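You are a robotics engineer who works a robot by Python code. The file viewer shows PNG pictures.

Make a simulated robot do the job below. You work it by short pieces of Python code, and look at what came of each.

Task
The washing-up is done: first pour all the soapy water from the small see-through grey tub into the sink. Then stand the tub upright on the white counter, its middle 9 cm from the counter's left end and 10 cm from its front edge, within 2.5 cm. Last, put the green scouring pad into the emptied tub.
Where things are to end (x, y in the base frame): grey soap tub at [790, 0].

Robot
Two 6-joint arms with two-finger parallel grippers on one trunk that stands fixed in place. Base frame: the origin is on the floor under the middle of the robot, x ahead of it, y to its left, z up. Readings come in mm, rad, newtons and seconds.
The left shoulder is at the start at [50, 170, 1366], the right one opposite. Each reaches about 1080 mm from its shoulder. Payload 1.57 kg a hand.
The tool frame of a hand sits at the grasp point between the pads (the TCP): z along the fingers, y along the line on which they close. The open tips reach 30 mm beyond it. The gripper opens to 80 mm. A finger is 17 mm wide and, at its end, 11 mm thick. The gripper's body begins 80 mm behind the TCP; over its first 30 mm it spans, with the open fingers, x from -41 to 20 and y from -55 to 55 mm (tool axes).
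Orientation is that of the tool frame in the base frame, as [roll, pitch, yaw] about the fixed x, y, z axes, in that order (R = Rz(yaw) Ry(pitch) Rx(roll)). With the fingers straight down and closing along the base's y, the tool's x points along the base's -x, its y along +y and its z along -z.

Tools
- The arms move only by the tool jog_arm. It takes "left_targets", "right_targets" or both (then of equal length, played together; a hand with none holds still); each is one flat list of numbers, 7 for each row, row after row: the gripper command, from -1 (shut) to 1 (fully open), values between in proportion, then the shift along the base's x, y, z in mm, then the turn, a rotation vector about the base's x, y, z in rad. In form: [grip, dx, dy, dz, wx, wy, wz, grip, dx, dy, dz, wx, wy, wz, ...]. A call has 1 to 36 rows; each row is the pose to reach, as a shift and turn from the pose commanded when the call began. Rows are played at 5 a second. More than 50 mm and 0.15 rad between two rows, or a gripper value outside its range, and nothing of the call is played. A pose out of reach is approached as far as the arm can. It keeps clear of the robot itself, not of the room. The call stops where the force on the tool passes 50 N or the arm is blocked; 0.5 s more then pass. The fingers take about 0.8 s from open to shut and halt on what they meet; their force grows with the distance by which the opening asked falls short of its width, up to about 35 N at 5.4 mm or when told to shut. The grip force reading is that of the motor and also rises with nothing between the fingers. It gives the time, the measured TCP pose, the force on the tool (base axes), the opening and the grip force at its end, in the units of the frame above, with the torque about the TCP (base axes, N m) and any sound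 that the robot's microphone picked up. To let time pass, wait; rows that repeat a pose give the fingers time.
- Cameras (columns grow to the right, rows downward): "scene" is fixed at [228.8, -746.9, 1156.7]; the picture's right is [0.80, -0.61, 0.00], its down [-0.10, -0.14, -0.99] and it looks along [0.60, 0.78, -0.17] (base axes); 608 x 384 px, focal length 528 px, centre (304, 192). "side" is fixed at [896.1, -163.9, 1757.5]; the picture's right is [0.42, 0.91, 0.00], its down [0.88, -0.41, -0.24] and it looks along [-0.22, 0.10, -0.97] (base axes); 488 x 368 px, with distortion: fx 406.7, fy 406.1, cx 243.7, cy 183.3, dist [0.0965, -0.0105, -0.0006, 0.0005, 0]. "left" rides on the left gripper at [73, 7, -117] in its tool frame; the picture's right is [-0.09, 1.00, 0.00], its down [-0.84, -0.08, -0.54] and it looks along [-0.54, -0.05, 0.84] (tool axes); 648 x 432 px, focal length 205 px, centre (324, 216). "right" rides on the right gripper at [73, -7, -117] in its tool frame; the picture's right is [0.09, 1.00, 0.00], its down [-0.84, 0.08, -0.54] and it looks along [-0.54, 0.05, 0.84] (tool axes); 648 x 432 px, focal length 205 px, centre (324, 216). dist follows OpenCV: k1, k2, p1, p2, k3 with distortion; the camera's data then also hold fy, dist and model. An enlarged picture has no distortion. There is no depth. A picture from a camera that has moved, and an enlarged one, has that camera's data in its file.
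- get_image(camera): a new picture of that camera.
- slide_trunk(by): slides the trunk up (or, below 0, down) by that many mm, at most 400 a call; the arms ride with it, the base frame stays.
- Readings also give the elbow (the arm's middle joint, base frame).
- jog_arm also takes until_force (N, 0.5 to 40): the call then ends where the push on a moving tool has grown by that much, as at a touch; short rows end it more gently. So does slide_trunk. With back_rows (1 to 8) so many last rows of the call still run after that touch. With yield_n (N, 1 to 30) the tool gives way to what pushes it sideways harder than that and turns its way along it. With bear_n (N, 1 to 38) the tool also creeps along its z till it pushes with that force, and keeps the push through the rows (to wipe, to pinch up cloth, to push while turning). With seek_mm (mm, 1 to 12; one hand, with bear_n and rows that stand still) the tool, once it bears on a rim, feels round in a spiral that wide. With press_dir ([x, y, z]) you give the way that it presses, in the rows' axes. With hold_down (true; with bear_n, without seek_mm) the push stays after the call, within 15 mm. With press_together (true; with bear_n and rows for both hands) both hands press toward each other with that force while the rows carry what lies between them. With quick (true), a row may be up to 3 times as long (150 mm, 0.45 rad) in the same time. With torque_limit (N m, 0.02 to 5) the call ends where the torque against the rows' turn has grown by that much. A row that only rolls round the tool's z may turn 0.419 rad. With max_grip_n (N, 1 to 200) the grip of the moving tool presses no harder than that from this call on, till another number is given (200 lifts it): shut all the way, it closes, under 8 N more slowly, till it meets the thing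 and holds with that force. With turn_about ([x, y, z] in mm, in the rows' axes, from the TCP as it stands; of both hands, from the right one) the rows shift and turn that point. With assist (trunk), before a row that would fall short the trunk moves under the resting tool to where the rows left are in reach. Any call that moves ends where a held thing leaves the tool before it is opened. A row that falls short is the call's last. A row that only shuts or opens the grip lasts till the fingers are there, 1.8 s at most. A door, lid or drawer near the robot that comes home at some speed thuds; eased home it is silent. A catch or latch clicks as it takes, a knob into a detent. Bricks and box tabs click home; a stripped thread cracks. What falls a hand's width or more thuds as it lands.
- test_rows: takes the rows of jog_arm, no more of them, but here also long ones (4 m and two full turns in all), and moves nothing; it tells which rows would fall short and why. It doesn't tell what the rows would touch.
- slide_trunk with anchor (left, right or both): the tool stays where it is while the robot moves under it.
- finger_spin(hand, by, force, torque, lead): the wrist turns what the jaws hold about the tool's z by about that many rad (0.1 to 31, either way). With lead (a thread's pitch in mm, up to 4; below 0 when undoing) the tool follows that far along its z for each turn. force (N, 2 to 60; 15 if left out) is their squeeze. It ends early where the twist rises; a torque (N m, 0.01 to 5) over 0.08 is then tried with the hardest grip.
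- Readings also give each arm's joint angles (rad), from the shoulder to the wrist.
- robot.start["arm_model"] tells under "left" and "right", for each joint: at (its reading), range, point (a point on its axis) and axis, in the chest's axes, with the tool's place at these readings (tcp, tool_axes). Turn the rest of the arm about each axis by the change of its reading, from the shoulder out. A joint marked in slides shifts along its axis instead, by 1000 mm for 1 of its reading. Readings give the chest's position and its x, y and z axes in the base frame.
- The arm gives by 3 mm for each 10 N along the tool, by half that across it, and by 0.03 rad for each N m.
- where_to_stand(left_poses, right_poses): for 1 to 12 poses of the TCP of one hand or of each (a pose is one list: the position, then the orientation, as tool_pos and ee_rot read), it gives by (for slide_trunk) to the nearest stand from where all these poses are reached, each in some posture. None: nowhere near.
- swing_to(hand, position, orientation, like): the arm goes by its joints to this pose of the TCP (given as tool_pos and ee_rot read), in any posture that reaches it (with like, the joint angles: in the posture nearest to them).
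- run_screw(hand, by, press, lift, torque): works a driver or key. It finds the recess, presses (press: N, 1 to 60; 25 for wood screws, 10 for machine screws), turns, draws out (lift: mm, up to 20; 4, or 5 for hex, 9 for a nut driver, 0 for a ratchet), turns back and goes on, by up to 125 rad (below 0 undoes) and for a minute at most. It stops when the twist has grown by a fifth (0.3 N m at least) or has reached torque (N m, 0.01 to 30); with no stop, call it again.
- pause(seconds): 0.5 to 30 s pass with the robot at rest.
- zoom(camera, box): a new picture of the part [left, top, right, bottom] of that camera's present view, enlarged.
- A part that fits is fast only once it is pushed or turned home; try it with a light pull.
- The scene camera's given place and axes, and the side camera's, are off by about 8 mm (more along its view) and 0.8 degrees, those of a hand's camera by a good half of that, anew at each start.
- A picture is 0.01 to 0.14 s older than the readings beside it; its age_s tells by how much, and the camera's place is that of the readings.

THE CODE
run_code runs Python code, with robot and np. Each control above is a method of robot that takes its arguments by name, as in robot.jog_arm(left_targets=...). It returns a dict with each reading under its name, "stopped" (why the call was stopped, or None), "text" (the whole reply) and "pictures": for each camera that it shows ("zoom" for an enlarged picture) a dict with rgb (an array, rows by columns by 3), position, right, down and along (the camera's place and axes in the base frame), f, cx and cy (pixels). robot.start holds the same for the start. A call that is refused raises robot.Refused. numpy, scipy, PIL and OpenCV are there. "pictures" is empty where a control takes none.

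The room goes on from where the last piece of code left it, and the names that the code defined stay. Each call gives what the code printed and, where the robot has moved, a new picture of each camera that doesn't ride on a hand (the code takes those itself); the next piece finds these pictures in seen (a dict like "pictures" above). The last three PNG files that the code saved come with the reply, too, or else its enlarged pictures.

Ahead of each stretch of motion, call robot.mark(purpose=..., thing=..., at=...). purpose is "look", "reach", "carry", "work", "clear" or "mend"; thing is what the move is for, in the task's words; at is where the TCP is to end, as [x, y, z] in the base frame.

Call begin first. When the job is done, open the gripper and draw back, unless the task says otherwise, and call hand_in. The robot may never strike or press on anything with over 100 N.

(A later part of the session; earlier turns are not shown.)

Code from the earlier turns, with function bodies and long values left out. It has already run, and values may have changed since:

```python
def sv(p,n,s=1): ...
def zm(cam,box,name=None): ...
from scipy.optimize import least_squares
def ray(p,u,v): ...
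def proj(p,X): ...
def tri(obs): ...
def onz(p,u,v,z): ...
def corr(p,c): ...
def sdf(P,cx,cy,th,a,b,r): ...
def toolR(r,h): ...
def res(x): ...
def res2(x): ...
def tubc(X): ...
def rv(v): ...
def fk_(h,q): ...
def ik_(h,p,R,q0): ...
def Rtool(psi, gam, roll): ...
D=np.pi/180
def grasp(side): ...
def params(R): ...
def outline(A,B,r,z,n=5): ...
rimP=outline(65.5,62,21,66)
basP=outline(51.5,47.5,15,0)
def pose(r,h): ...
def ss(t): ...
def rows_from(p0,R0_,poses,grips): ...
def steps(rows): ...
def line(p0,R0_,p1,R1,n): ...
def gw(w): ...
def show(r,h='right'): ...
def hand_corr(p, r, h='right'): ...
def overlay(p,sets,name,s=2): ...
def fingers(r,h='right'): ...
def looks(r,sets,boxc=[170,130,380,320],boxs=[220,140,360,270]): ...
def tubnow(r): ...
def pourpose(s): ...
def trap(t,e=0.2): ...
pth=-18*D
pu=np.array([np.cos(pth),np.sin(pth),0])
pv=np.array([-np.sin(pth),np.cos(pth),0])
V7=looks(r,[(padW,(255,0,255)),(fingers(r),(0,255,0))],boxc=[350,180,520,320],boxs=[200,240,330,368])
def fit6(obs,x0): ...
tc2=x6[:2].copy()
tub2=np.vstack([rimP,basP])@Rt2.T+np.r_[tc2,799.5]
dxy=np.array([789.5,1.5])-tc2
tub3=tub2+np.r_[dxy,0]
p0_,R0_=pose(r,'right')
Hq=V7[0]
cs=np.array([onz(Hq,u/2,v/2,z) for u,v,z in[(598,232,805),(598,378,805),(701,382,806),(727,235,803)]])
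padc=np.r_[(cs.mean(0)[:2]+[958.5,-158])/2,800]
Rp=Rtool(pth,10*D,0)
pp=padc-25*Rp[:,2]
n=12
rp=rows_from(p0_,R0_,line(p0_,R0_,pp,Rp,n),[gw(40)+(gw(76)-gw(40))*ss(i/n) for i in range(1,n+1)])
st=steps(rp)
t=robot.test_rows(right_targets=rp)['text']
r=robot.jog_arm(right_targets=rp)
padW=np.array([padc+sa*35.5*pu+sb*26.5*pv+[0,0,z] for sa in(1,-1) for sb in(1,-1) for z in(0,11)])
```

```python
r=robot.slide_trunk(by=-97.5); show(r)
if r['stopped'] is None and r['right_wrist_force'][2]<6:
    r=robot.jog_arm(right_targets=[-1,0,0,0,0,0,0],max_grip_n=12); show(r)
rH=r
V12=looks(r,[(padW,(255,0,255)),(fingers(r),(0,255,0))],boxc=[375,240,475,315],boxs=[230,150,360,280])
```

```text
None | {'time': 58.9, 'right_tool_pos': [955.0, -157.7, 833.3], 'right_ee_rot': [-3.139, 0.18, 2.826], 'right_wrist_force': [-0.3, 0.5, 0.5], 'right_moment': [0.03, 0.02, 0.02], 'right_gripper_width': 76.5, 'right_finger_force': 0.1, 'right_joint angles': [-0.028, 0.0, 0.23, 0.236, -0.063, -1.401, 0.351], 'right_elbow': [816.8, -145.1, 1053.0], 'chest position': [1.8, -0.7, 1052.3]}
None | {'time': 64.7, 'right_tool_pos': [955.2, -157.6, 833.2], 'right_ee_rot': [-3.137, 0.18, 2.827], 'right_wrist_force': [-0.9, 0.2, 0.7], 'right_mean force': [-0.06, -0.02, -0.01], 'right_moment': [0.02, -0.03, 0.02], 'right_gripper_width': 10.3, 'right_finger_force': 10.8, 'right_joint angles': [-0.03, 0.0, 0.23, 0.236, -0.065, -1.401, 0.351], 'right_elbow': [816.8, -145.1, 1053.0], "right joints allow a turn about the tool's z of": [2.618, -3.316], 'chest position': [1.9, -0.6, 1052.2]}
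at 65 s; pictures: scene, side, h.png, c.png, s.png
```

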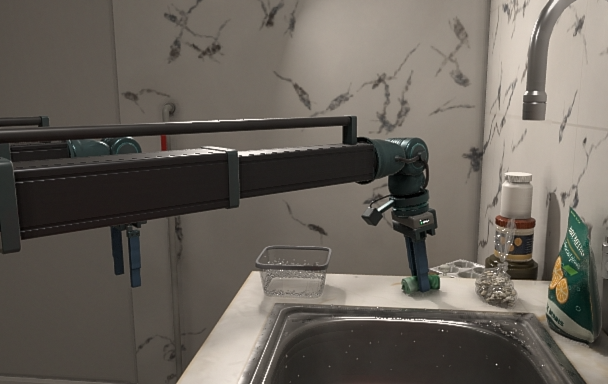

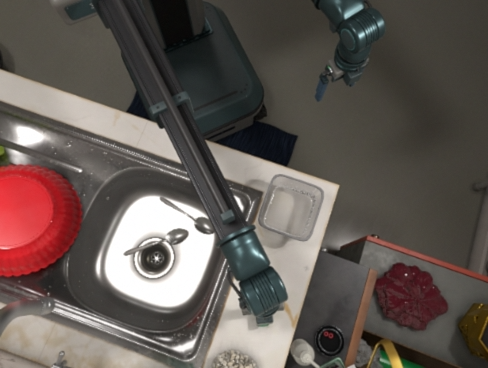

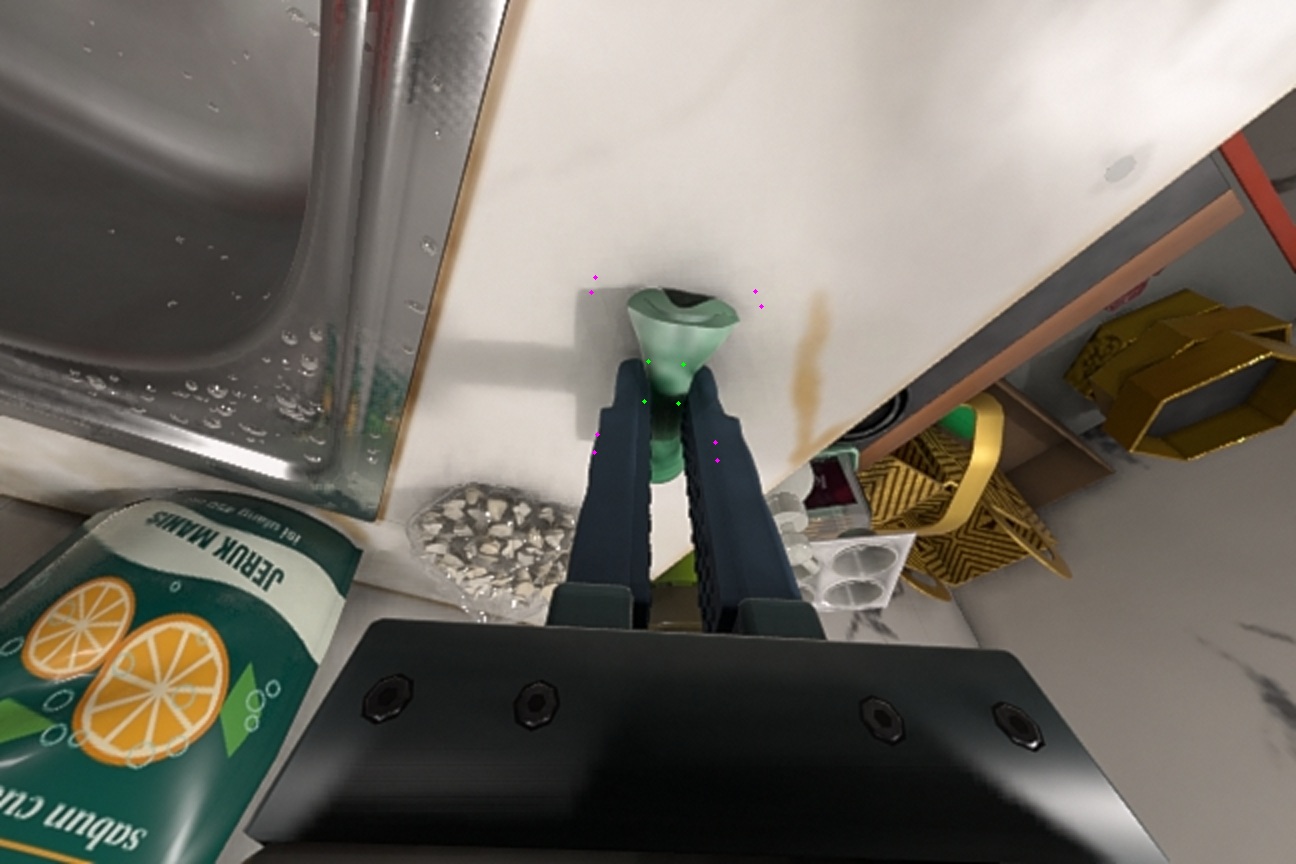

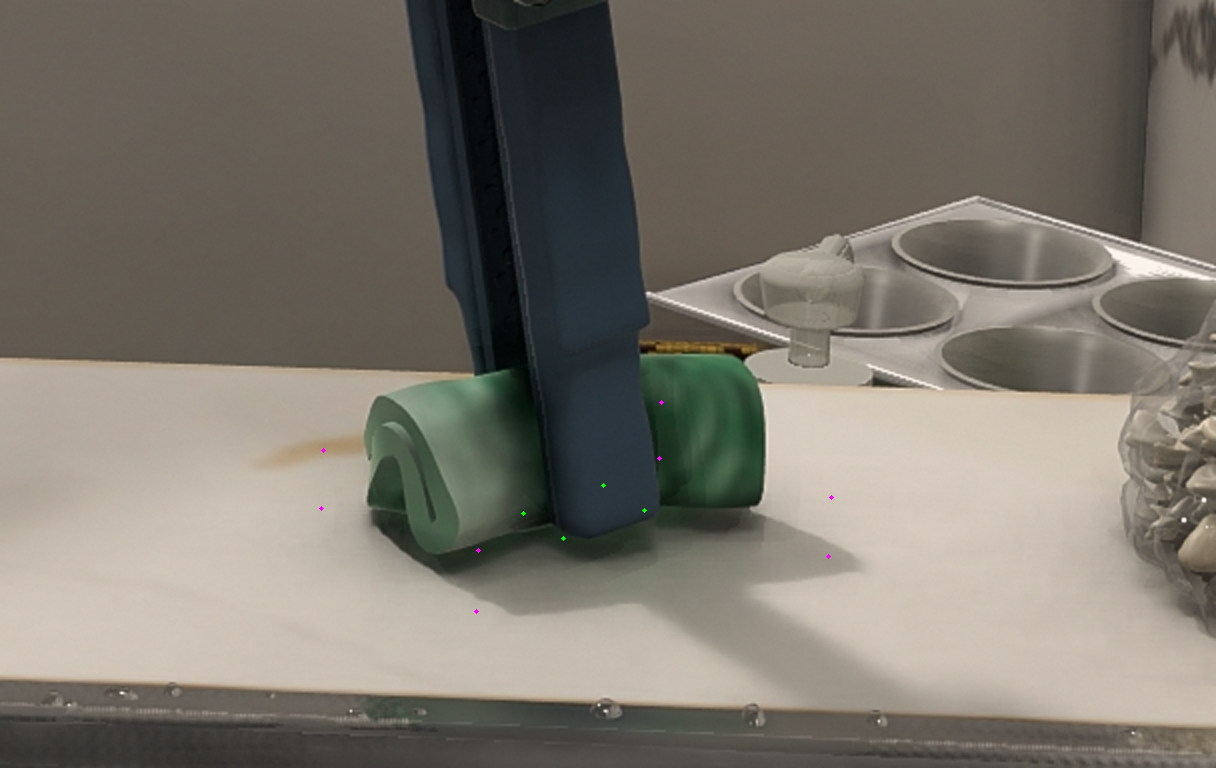

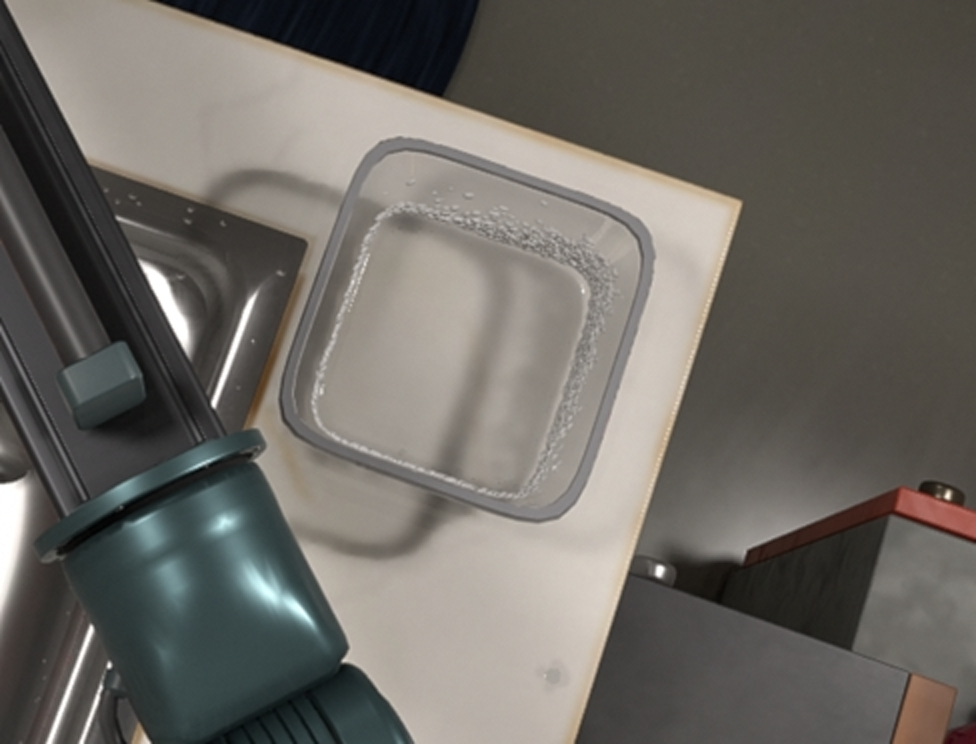

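```python
rs2=np.array([(372,148),(395,137),(425,139),(530,170),(620,208),(645,230),(655,262),(650,290),(618,400),(582,495),(565,514),(540,521),(280,405),(290,350),(325,250)])/2
def fit4(p,pts,x0):
    P=np.array([onz(p,u,v,865.3) for u,v in pts])
    s=least_squares(lambda x:sdf(P,x[0],x[1],x[2],64.9,61.6,21.3),x0,loss='soft_l1'); return s.x,s.fun
x4,e=fit4(V12[2],rs2,[788,0,-45*D]); print(x4[:2],x4[2]/D,e)
Rd=Rtool(x4[2]+np.pi/2,10*D,0); pd=np.r_[x4[:2],800]-25*Rd[:,2]
robot.mark(purpose='carry',thing='green scouring pad',at=[float(pd[0]),float(pd[1]),838.0])
r=robot.slide_trunk(by=100); show(r)
assert r['right_gripper_width']>5 and r['stopped'] is None
pz=robot.zoom(camera='scene',box=[360,190,480,310])['pictures']['zoom']; sv(pz,'c.png',2)
rU=r
```

```text
[787.6  -1.5] -45.019455253890136 [-0.   0.1  0.2  2.4 -0.2 -0.9 -0.5  0.4  1.8  0.4  0.6 -0.   0.1  0.5
  0.8]
None | {'time': 66.5, 'right_tool_pos': [955.1, -156.9, 934.0], 'right_ee_rot': [-3.137, 0.18, 2.827], 'right_wrist_force': [-0.7, 0.3, 0.6], 'right_moment': [0.02, 0.01, -0.01], 'right_gripper_width': 10.2, 'right_finger_force': 11.2, 'right_joint angles': [-0.03, 0.0, 0.23, 0.236, -0.065, -1.401, 0.353], 'right_elbow': [816.9, -147.8, 1149.8], 'chest position': [1.9, -0.4, 1152.5]}
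at 66 s; pictures: scene, side, c.png
```

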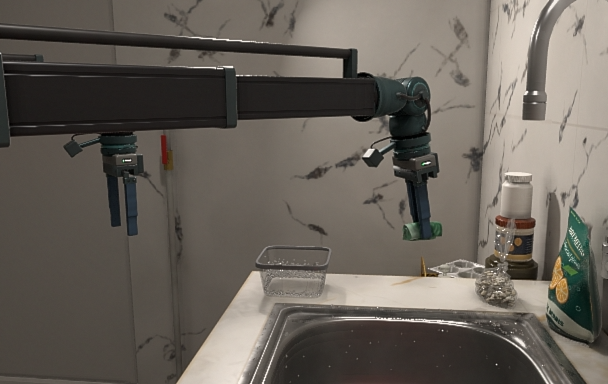

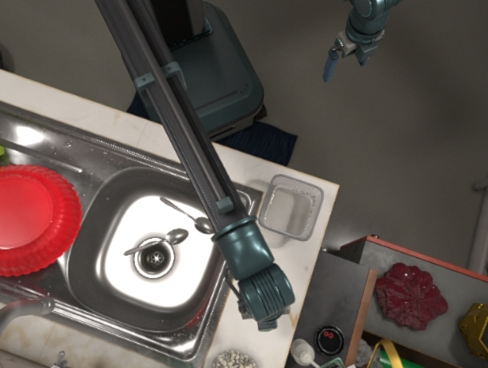

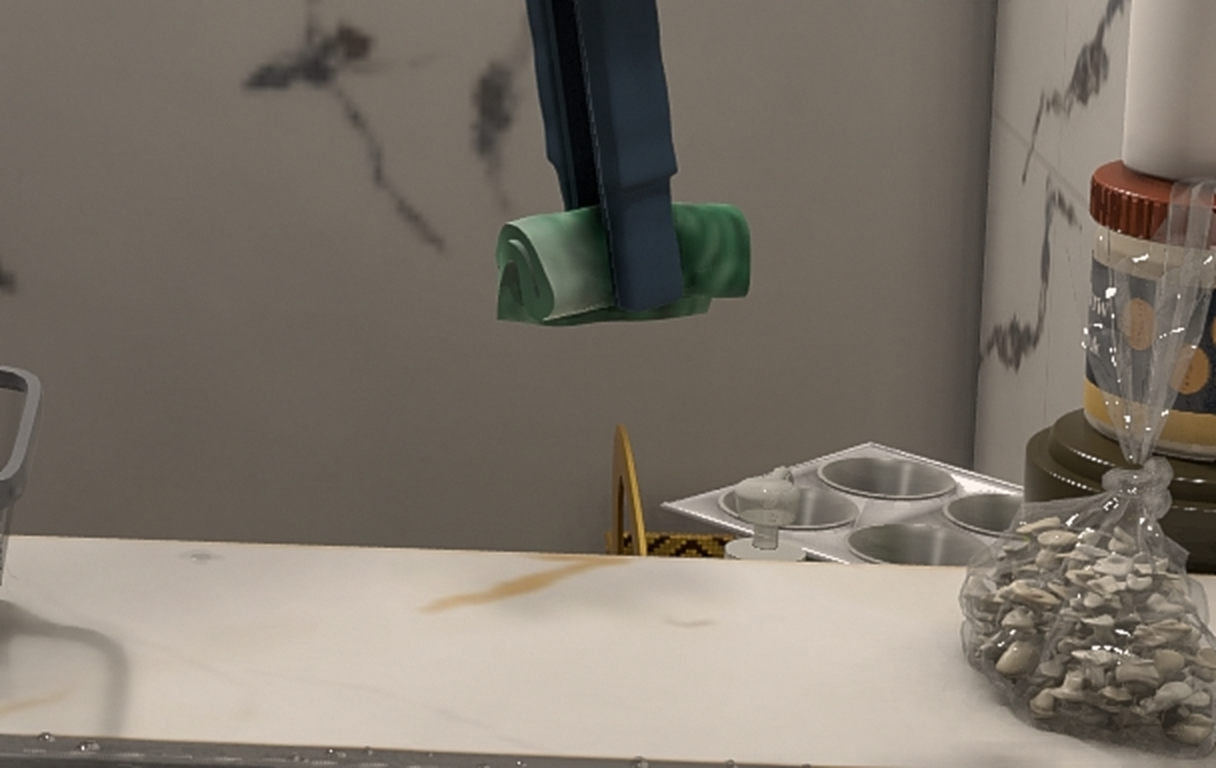

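```python
p0_,R0_=pose(rU,'right'); n=14
path=line(p0_,R0_,pd,Rd,n)
rd=rows_from(p0_,R0_,path,[-1]*n); st=steps(rd); t=robot.test_rows(right_targets=rd)['text']; print(st,t,np.reshape(rd,(-1,7))[:,3])
assert 'every row' in t and st[2]<.15
r=robot.jog_arm(right_targets=rd); show(r); rV=r
Rt4=rv([0,0,x4[2]]); tub4=np.vstack([rimP,basP])@Rt4.T+np.r_[x4[:2],800]
p,R=pose(r,'right'); print('tips',p+25*R[:,2])
V13=looks(r,[(tub4,(255,0,0))],boxc=[220,170,380,310],boxs=[230,150,360,280])
```

```text
(14, np.float64(24.3), np.float64(0.117)) every row is in reach [-0.  -0.  -0.  -0.1 -0.1 -0.1 -0.1 -0.2 -0.2 -0.2 -0.2 -0.2 -0.2 -0.2]
None | {'time': 69.5, 'right_tool_pos': [784.9, -3.4, 934.0], 'right_ee_rot': [-3.141, 0.171, -2.36], 'right_wrist_force': [0.0, -0.2, 0.3], 'right_moment': [0.01, -0.02, -0.08], 'right_gripper_width': 9.5, 'right_finger_force': 9.1, 'right_joint angles': [-0.194, 0.0, 0.157, 0.162, 0.096, -1.428, -0.595], 'right_elbow': [657.0, -54.7, 1155.8], "right joints allow a turn about the tool's z of": [3.491, -2.269], 'chest position': [1.5, -0.2, 1152.6]}
tips [787.9  -0.4 909.4]
at 70 s; pictures: scene, side, h.png, c.png, s.png
```

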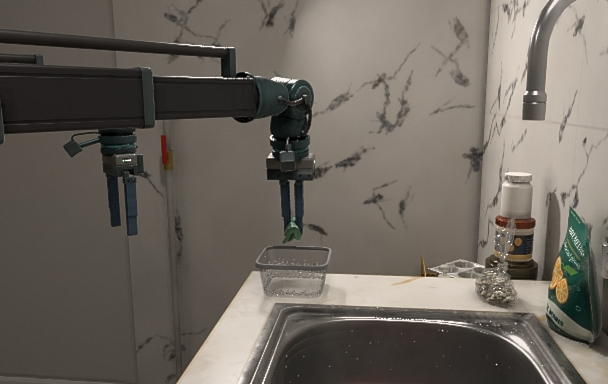

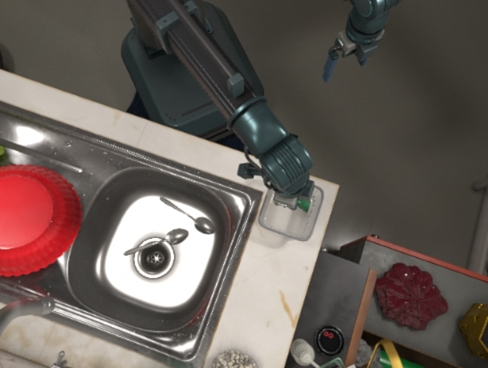

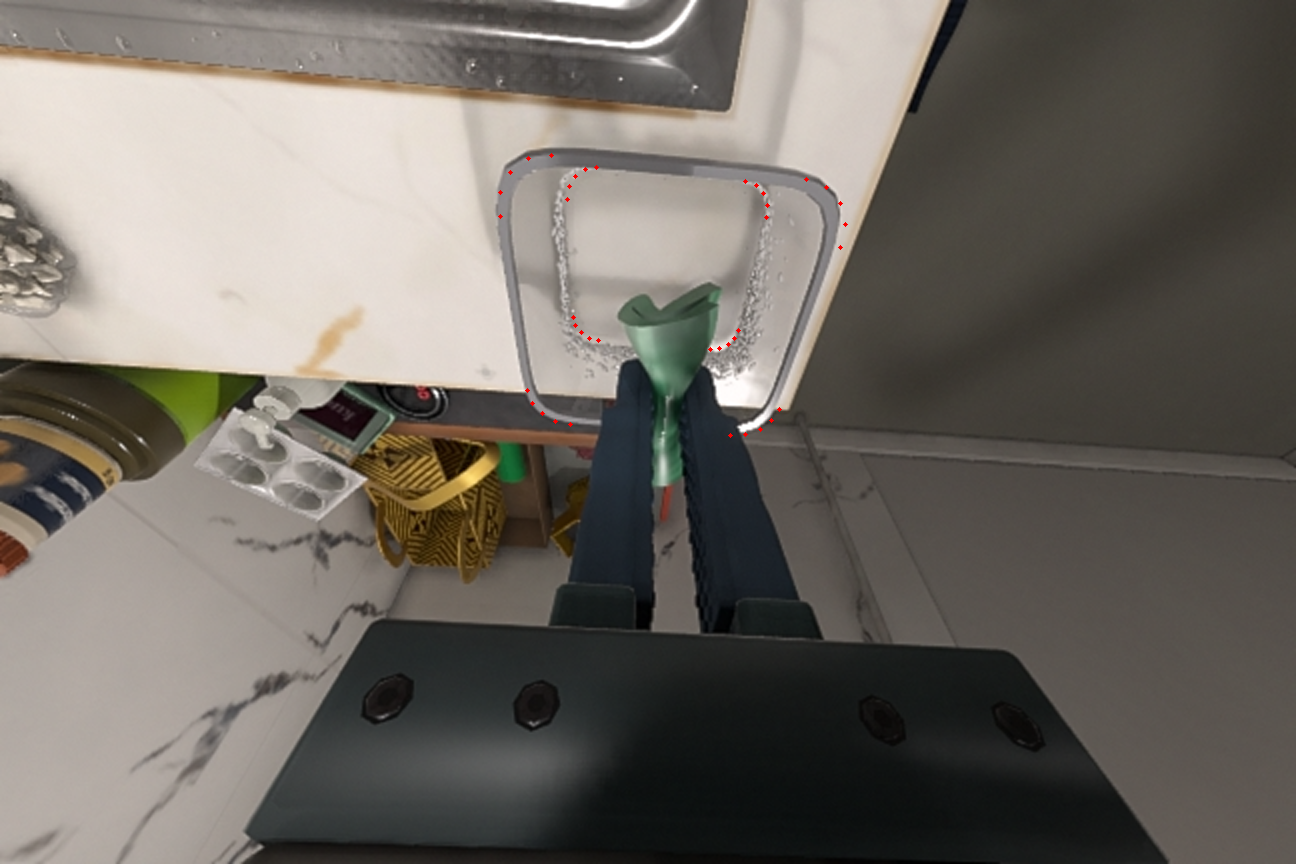

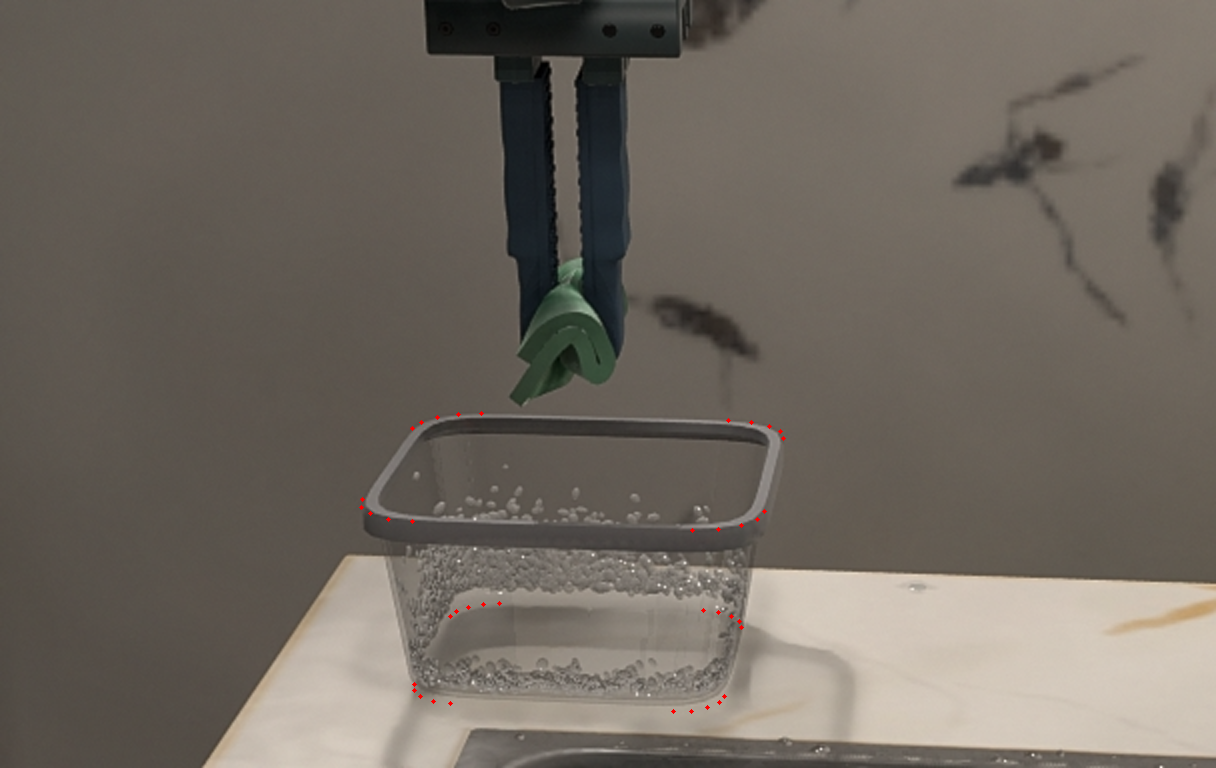

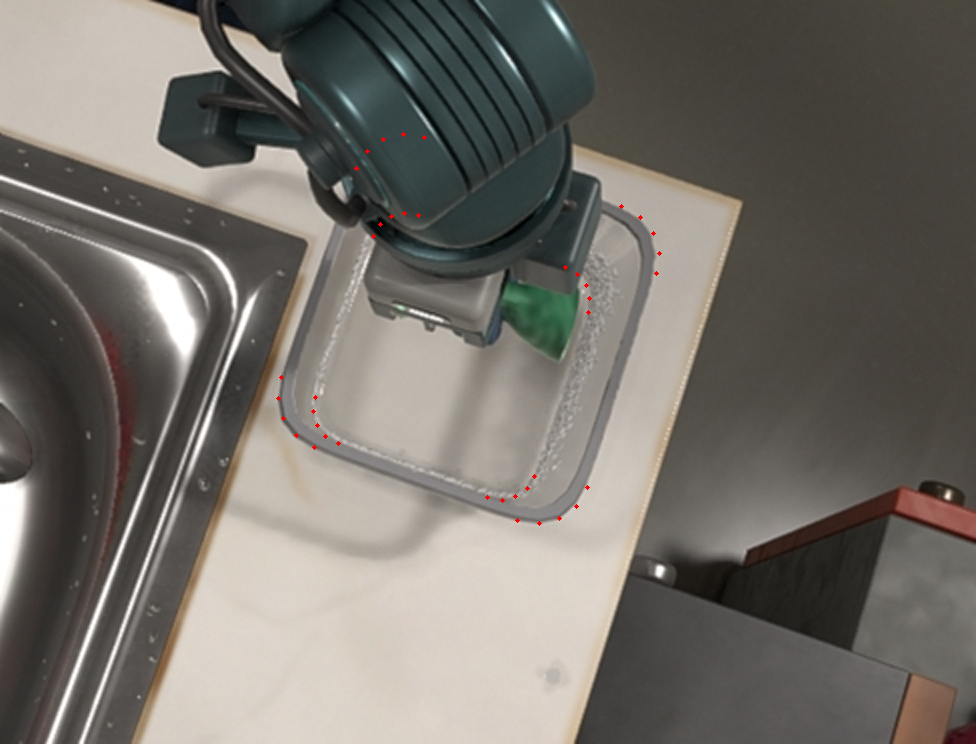

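```python
r=robot.slide_trunk(by=-91); show(r)
assert r['stopped'] is None
robot.mark(purpose='clear',thing='green scouring pad',at=[785.0,-3.0,1000.0])
r=robot.jog_arm(right_targets=[gw(32),0,0,0,0,0,0, gw(58),0,0,0,0,0,0]); show(r); rW=r
V14=looks(r,[],boxc=[220,190,380,310],boxs=[230,150,360,280])
```

```text
None | {'time': 71.1, 'right_tool_pos': [783.7, -5.0, 844.4], 'right_ee_rot': [3.14, 0.171, -2.36], 'right_wrist_force': [0.2, -0.1, 0.2], 'right_moment': [0.03, -0.02, -0.06], 'right_gripper_width': 9.5, 'right_finger_force': 9.4, 'right_joint angles': [-0.194, 0.0, 0.157, 0.162, 0.098, -1.428, -0.597], 'right_elbow': [661.3, -51.1, 1062.2], 'chest position': [1.6, 1.0, 1062.5]}
None | {'time': 76.9, 'right_tool_pos': [784.1, -4.8, 844.2], 'right_ee_rot': [3.14, 0.171, -2.36], 'right_wrist_force': [0.2, 0.4, 0.0], 'right_mean force': [0.01, -0.07, -0.05], 'right_moment': [0.0, 0.0, 0.0], 'right_gripper_width': 58.1, 'right_finger_force': 0.1, 'right_joint angles': [-0.194, 0.0, 0.157, 0.162, 0.098, -1.429, -0.597], 'right_elbow': [659.0, -49.4, 1063.2], "right joints allow a turn about the tool's z of": [3.491, -2.269], 'chest position': [1.7, 1.0, 1062.5]}
at 77 s; pictures: scene, side, h.png, c.png, s.png
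```

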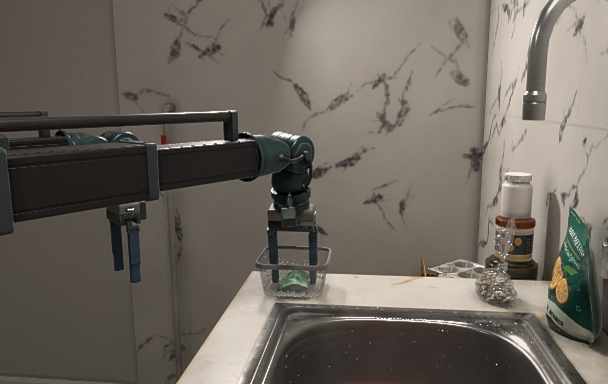

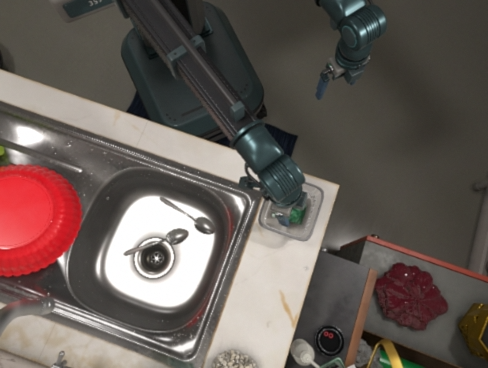

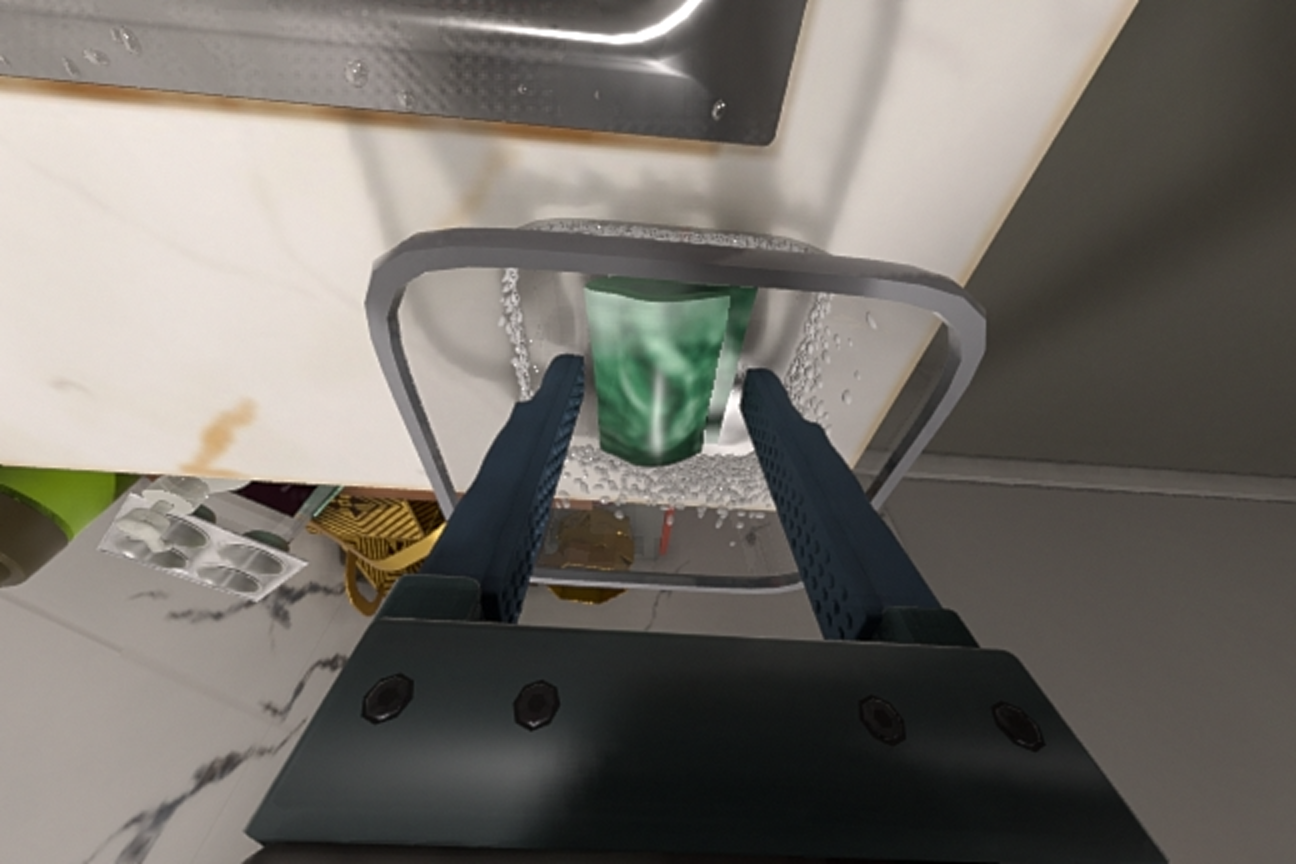

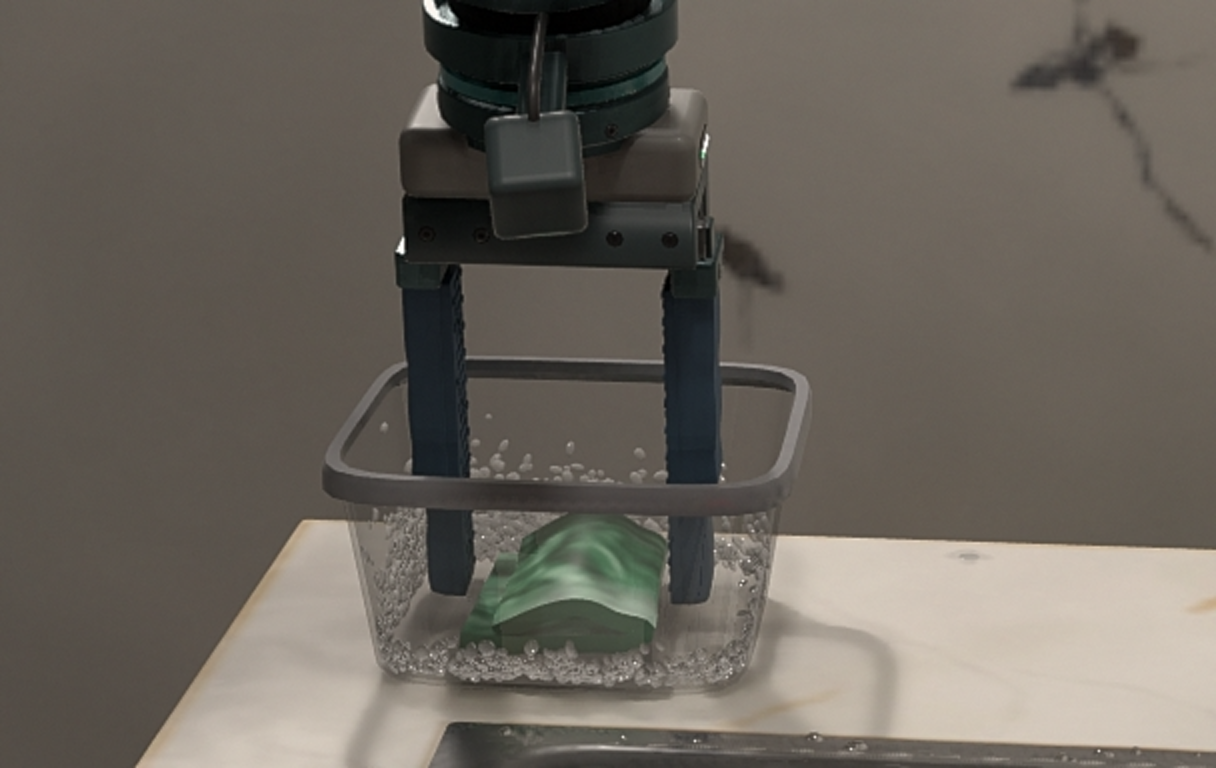

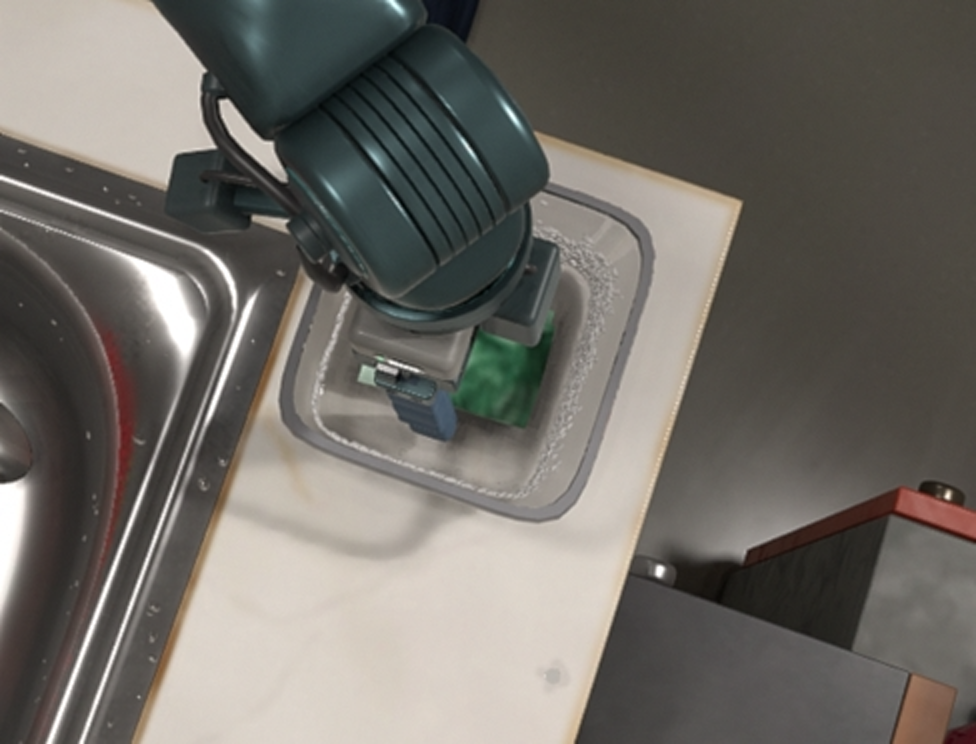

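```python
robot.mark(purpose='clear',thing='green scouring pad',at=[785.0,-4.0,1044.0])
r=robot.slide_trunk(by=200); show(r); rE=r
V15=looks(r,[(tub4,(255,0,0))],boxc=[220,220,380,320],boxs=[230,150,360,280])
```

```text
None | {'time': 79.7, 'right_tool_pos': [784.4, -4.4, 1042.7], 'right_ee_rot': [3.14, 0.169, -2.36], 'right_wrist_force': [-0.1, -0.3, -0.2], 'right_moment': [0.02, -0.01, 0.01], 'right_gripper_width': 58.1, 'right_finger_force': 0.1, 'right_joint angles': [-0.194, 0.0, 0.157, 0.162, 0.096, -1.429, -0.595], 'right_elbow': [658.8, -51.6, 1262.2], 'chest position': [2.8, 0.6, 1261.9]}
at 80 s; pictures: scene, side, h.png, c.png, s.png
```

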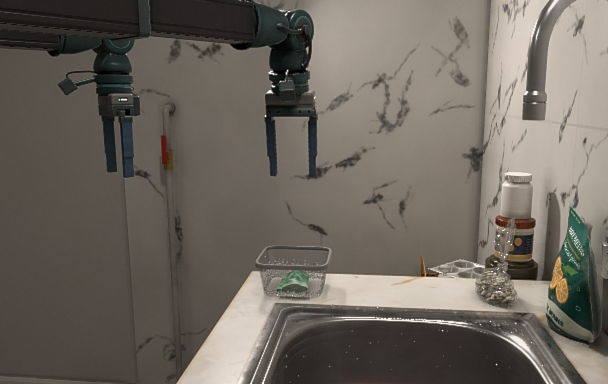

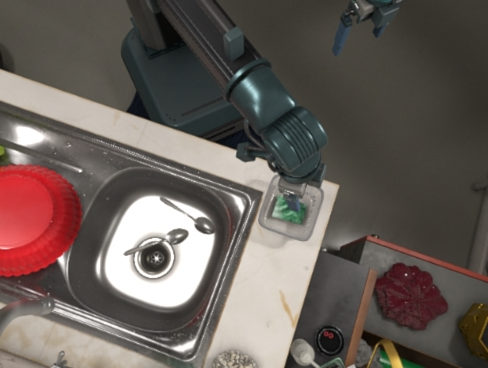

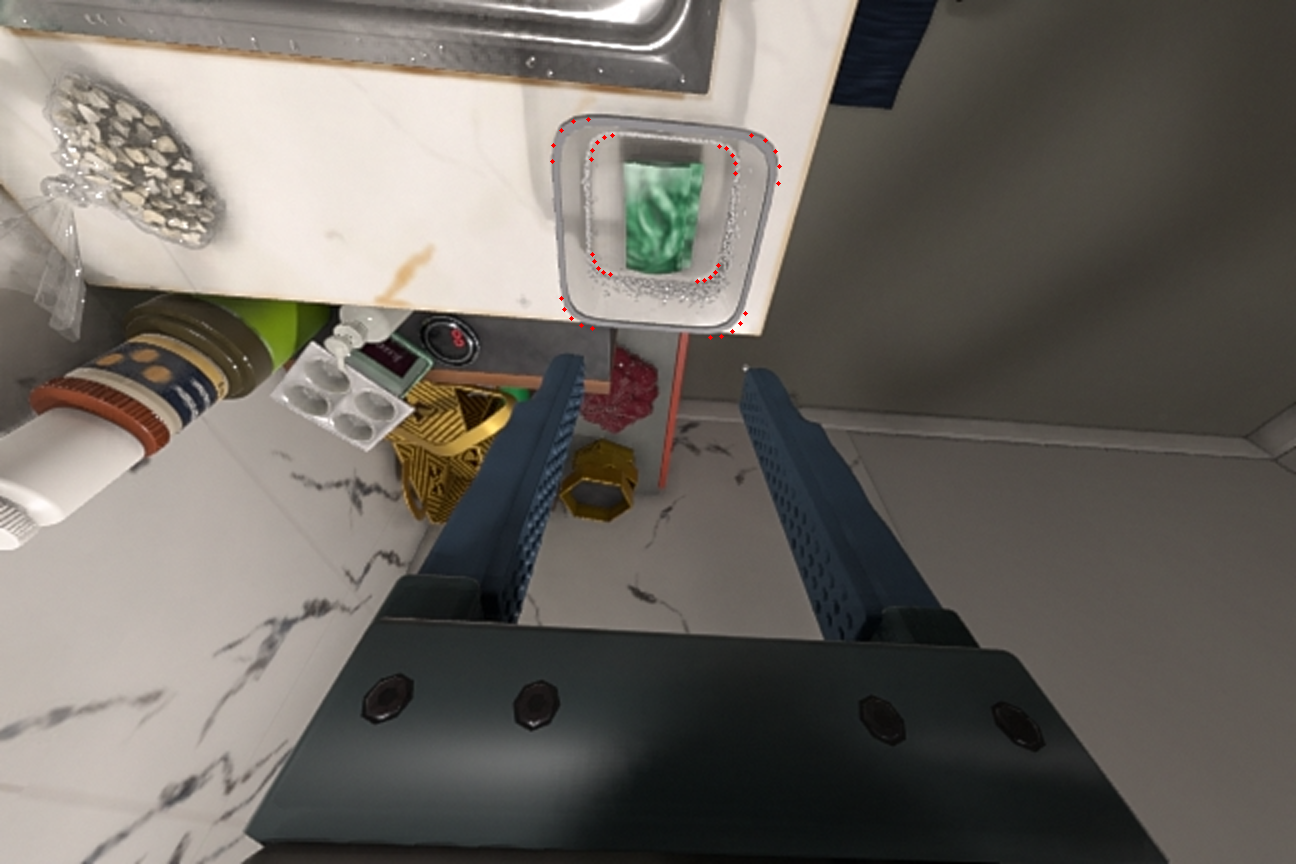

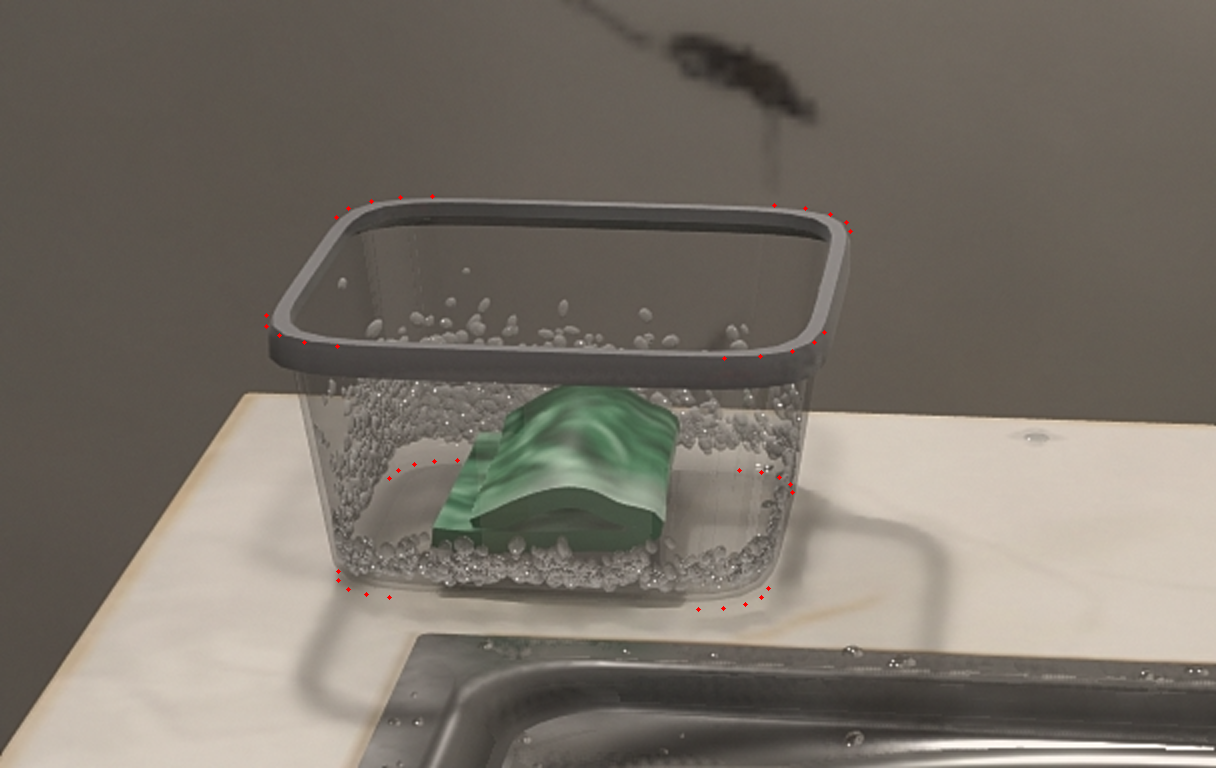

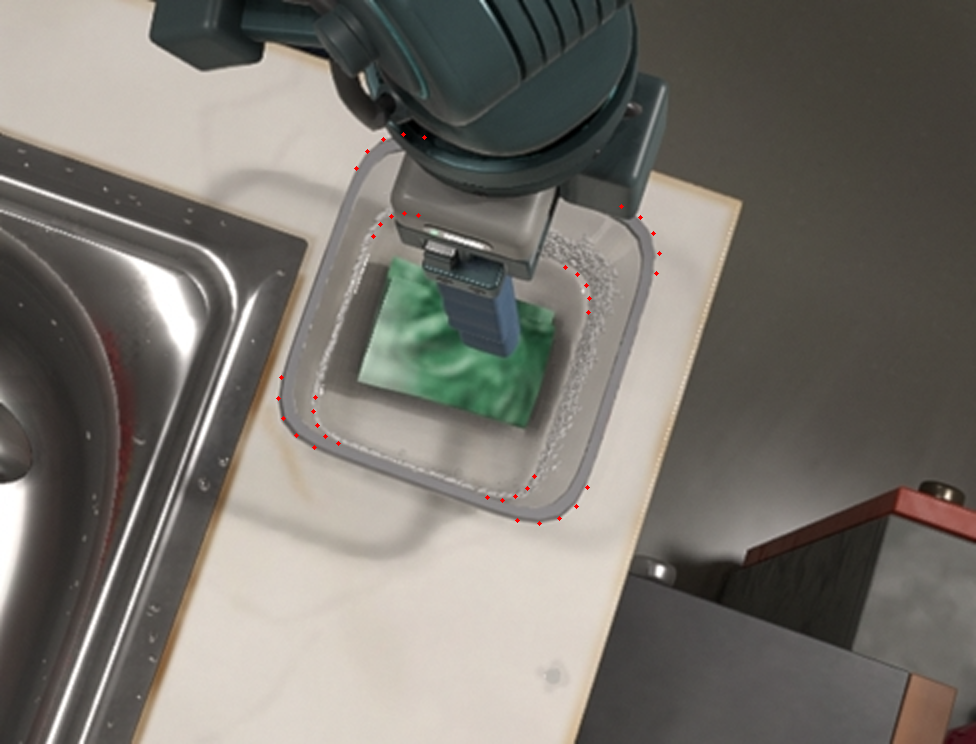

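Request:
hand_in()

```text
Handed in.
```

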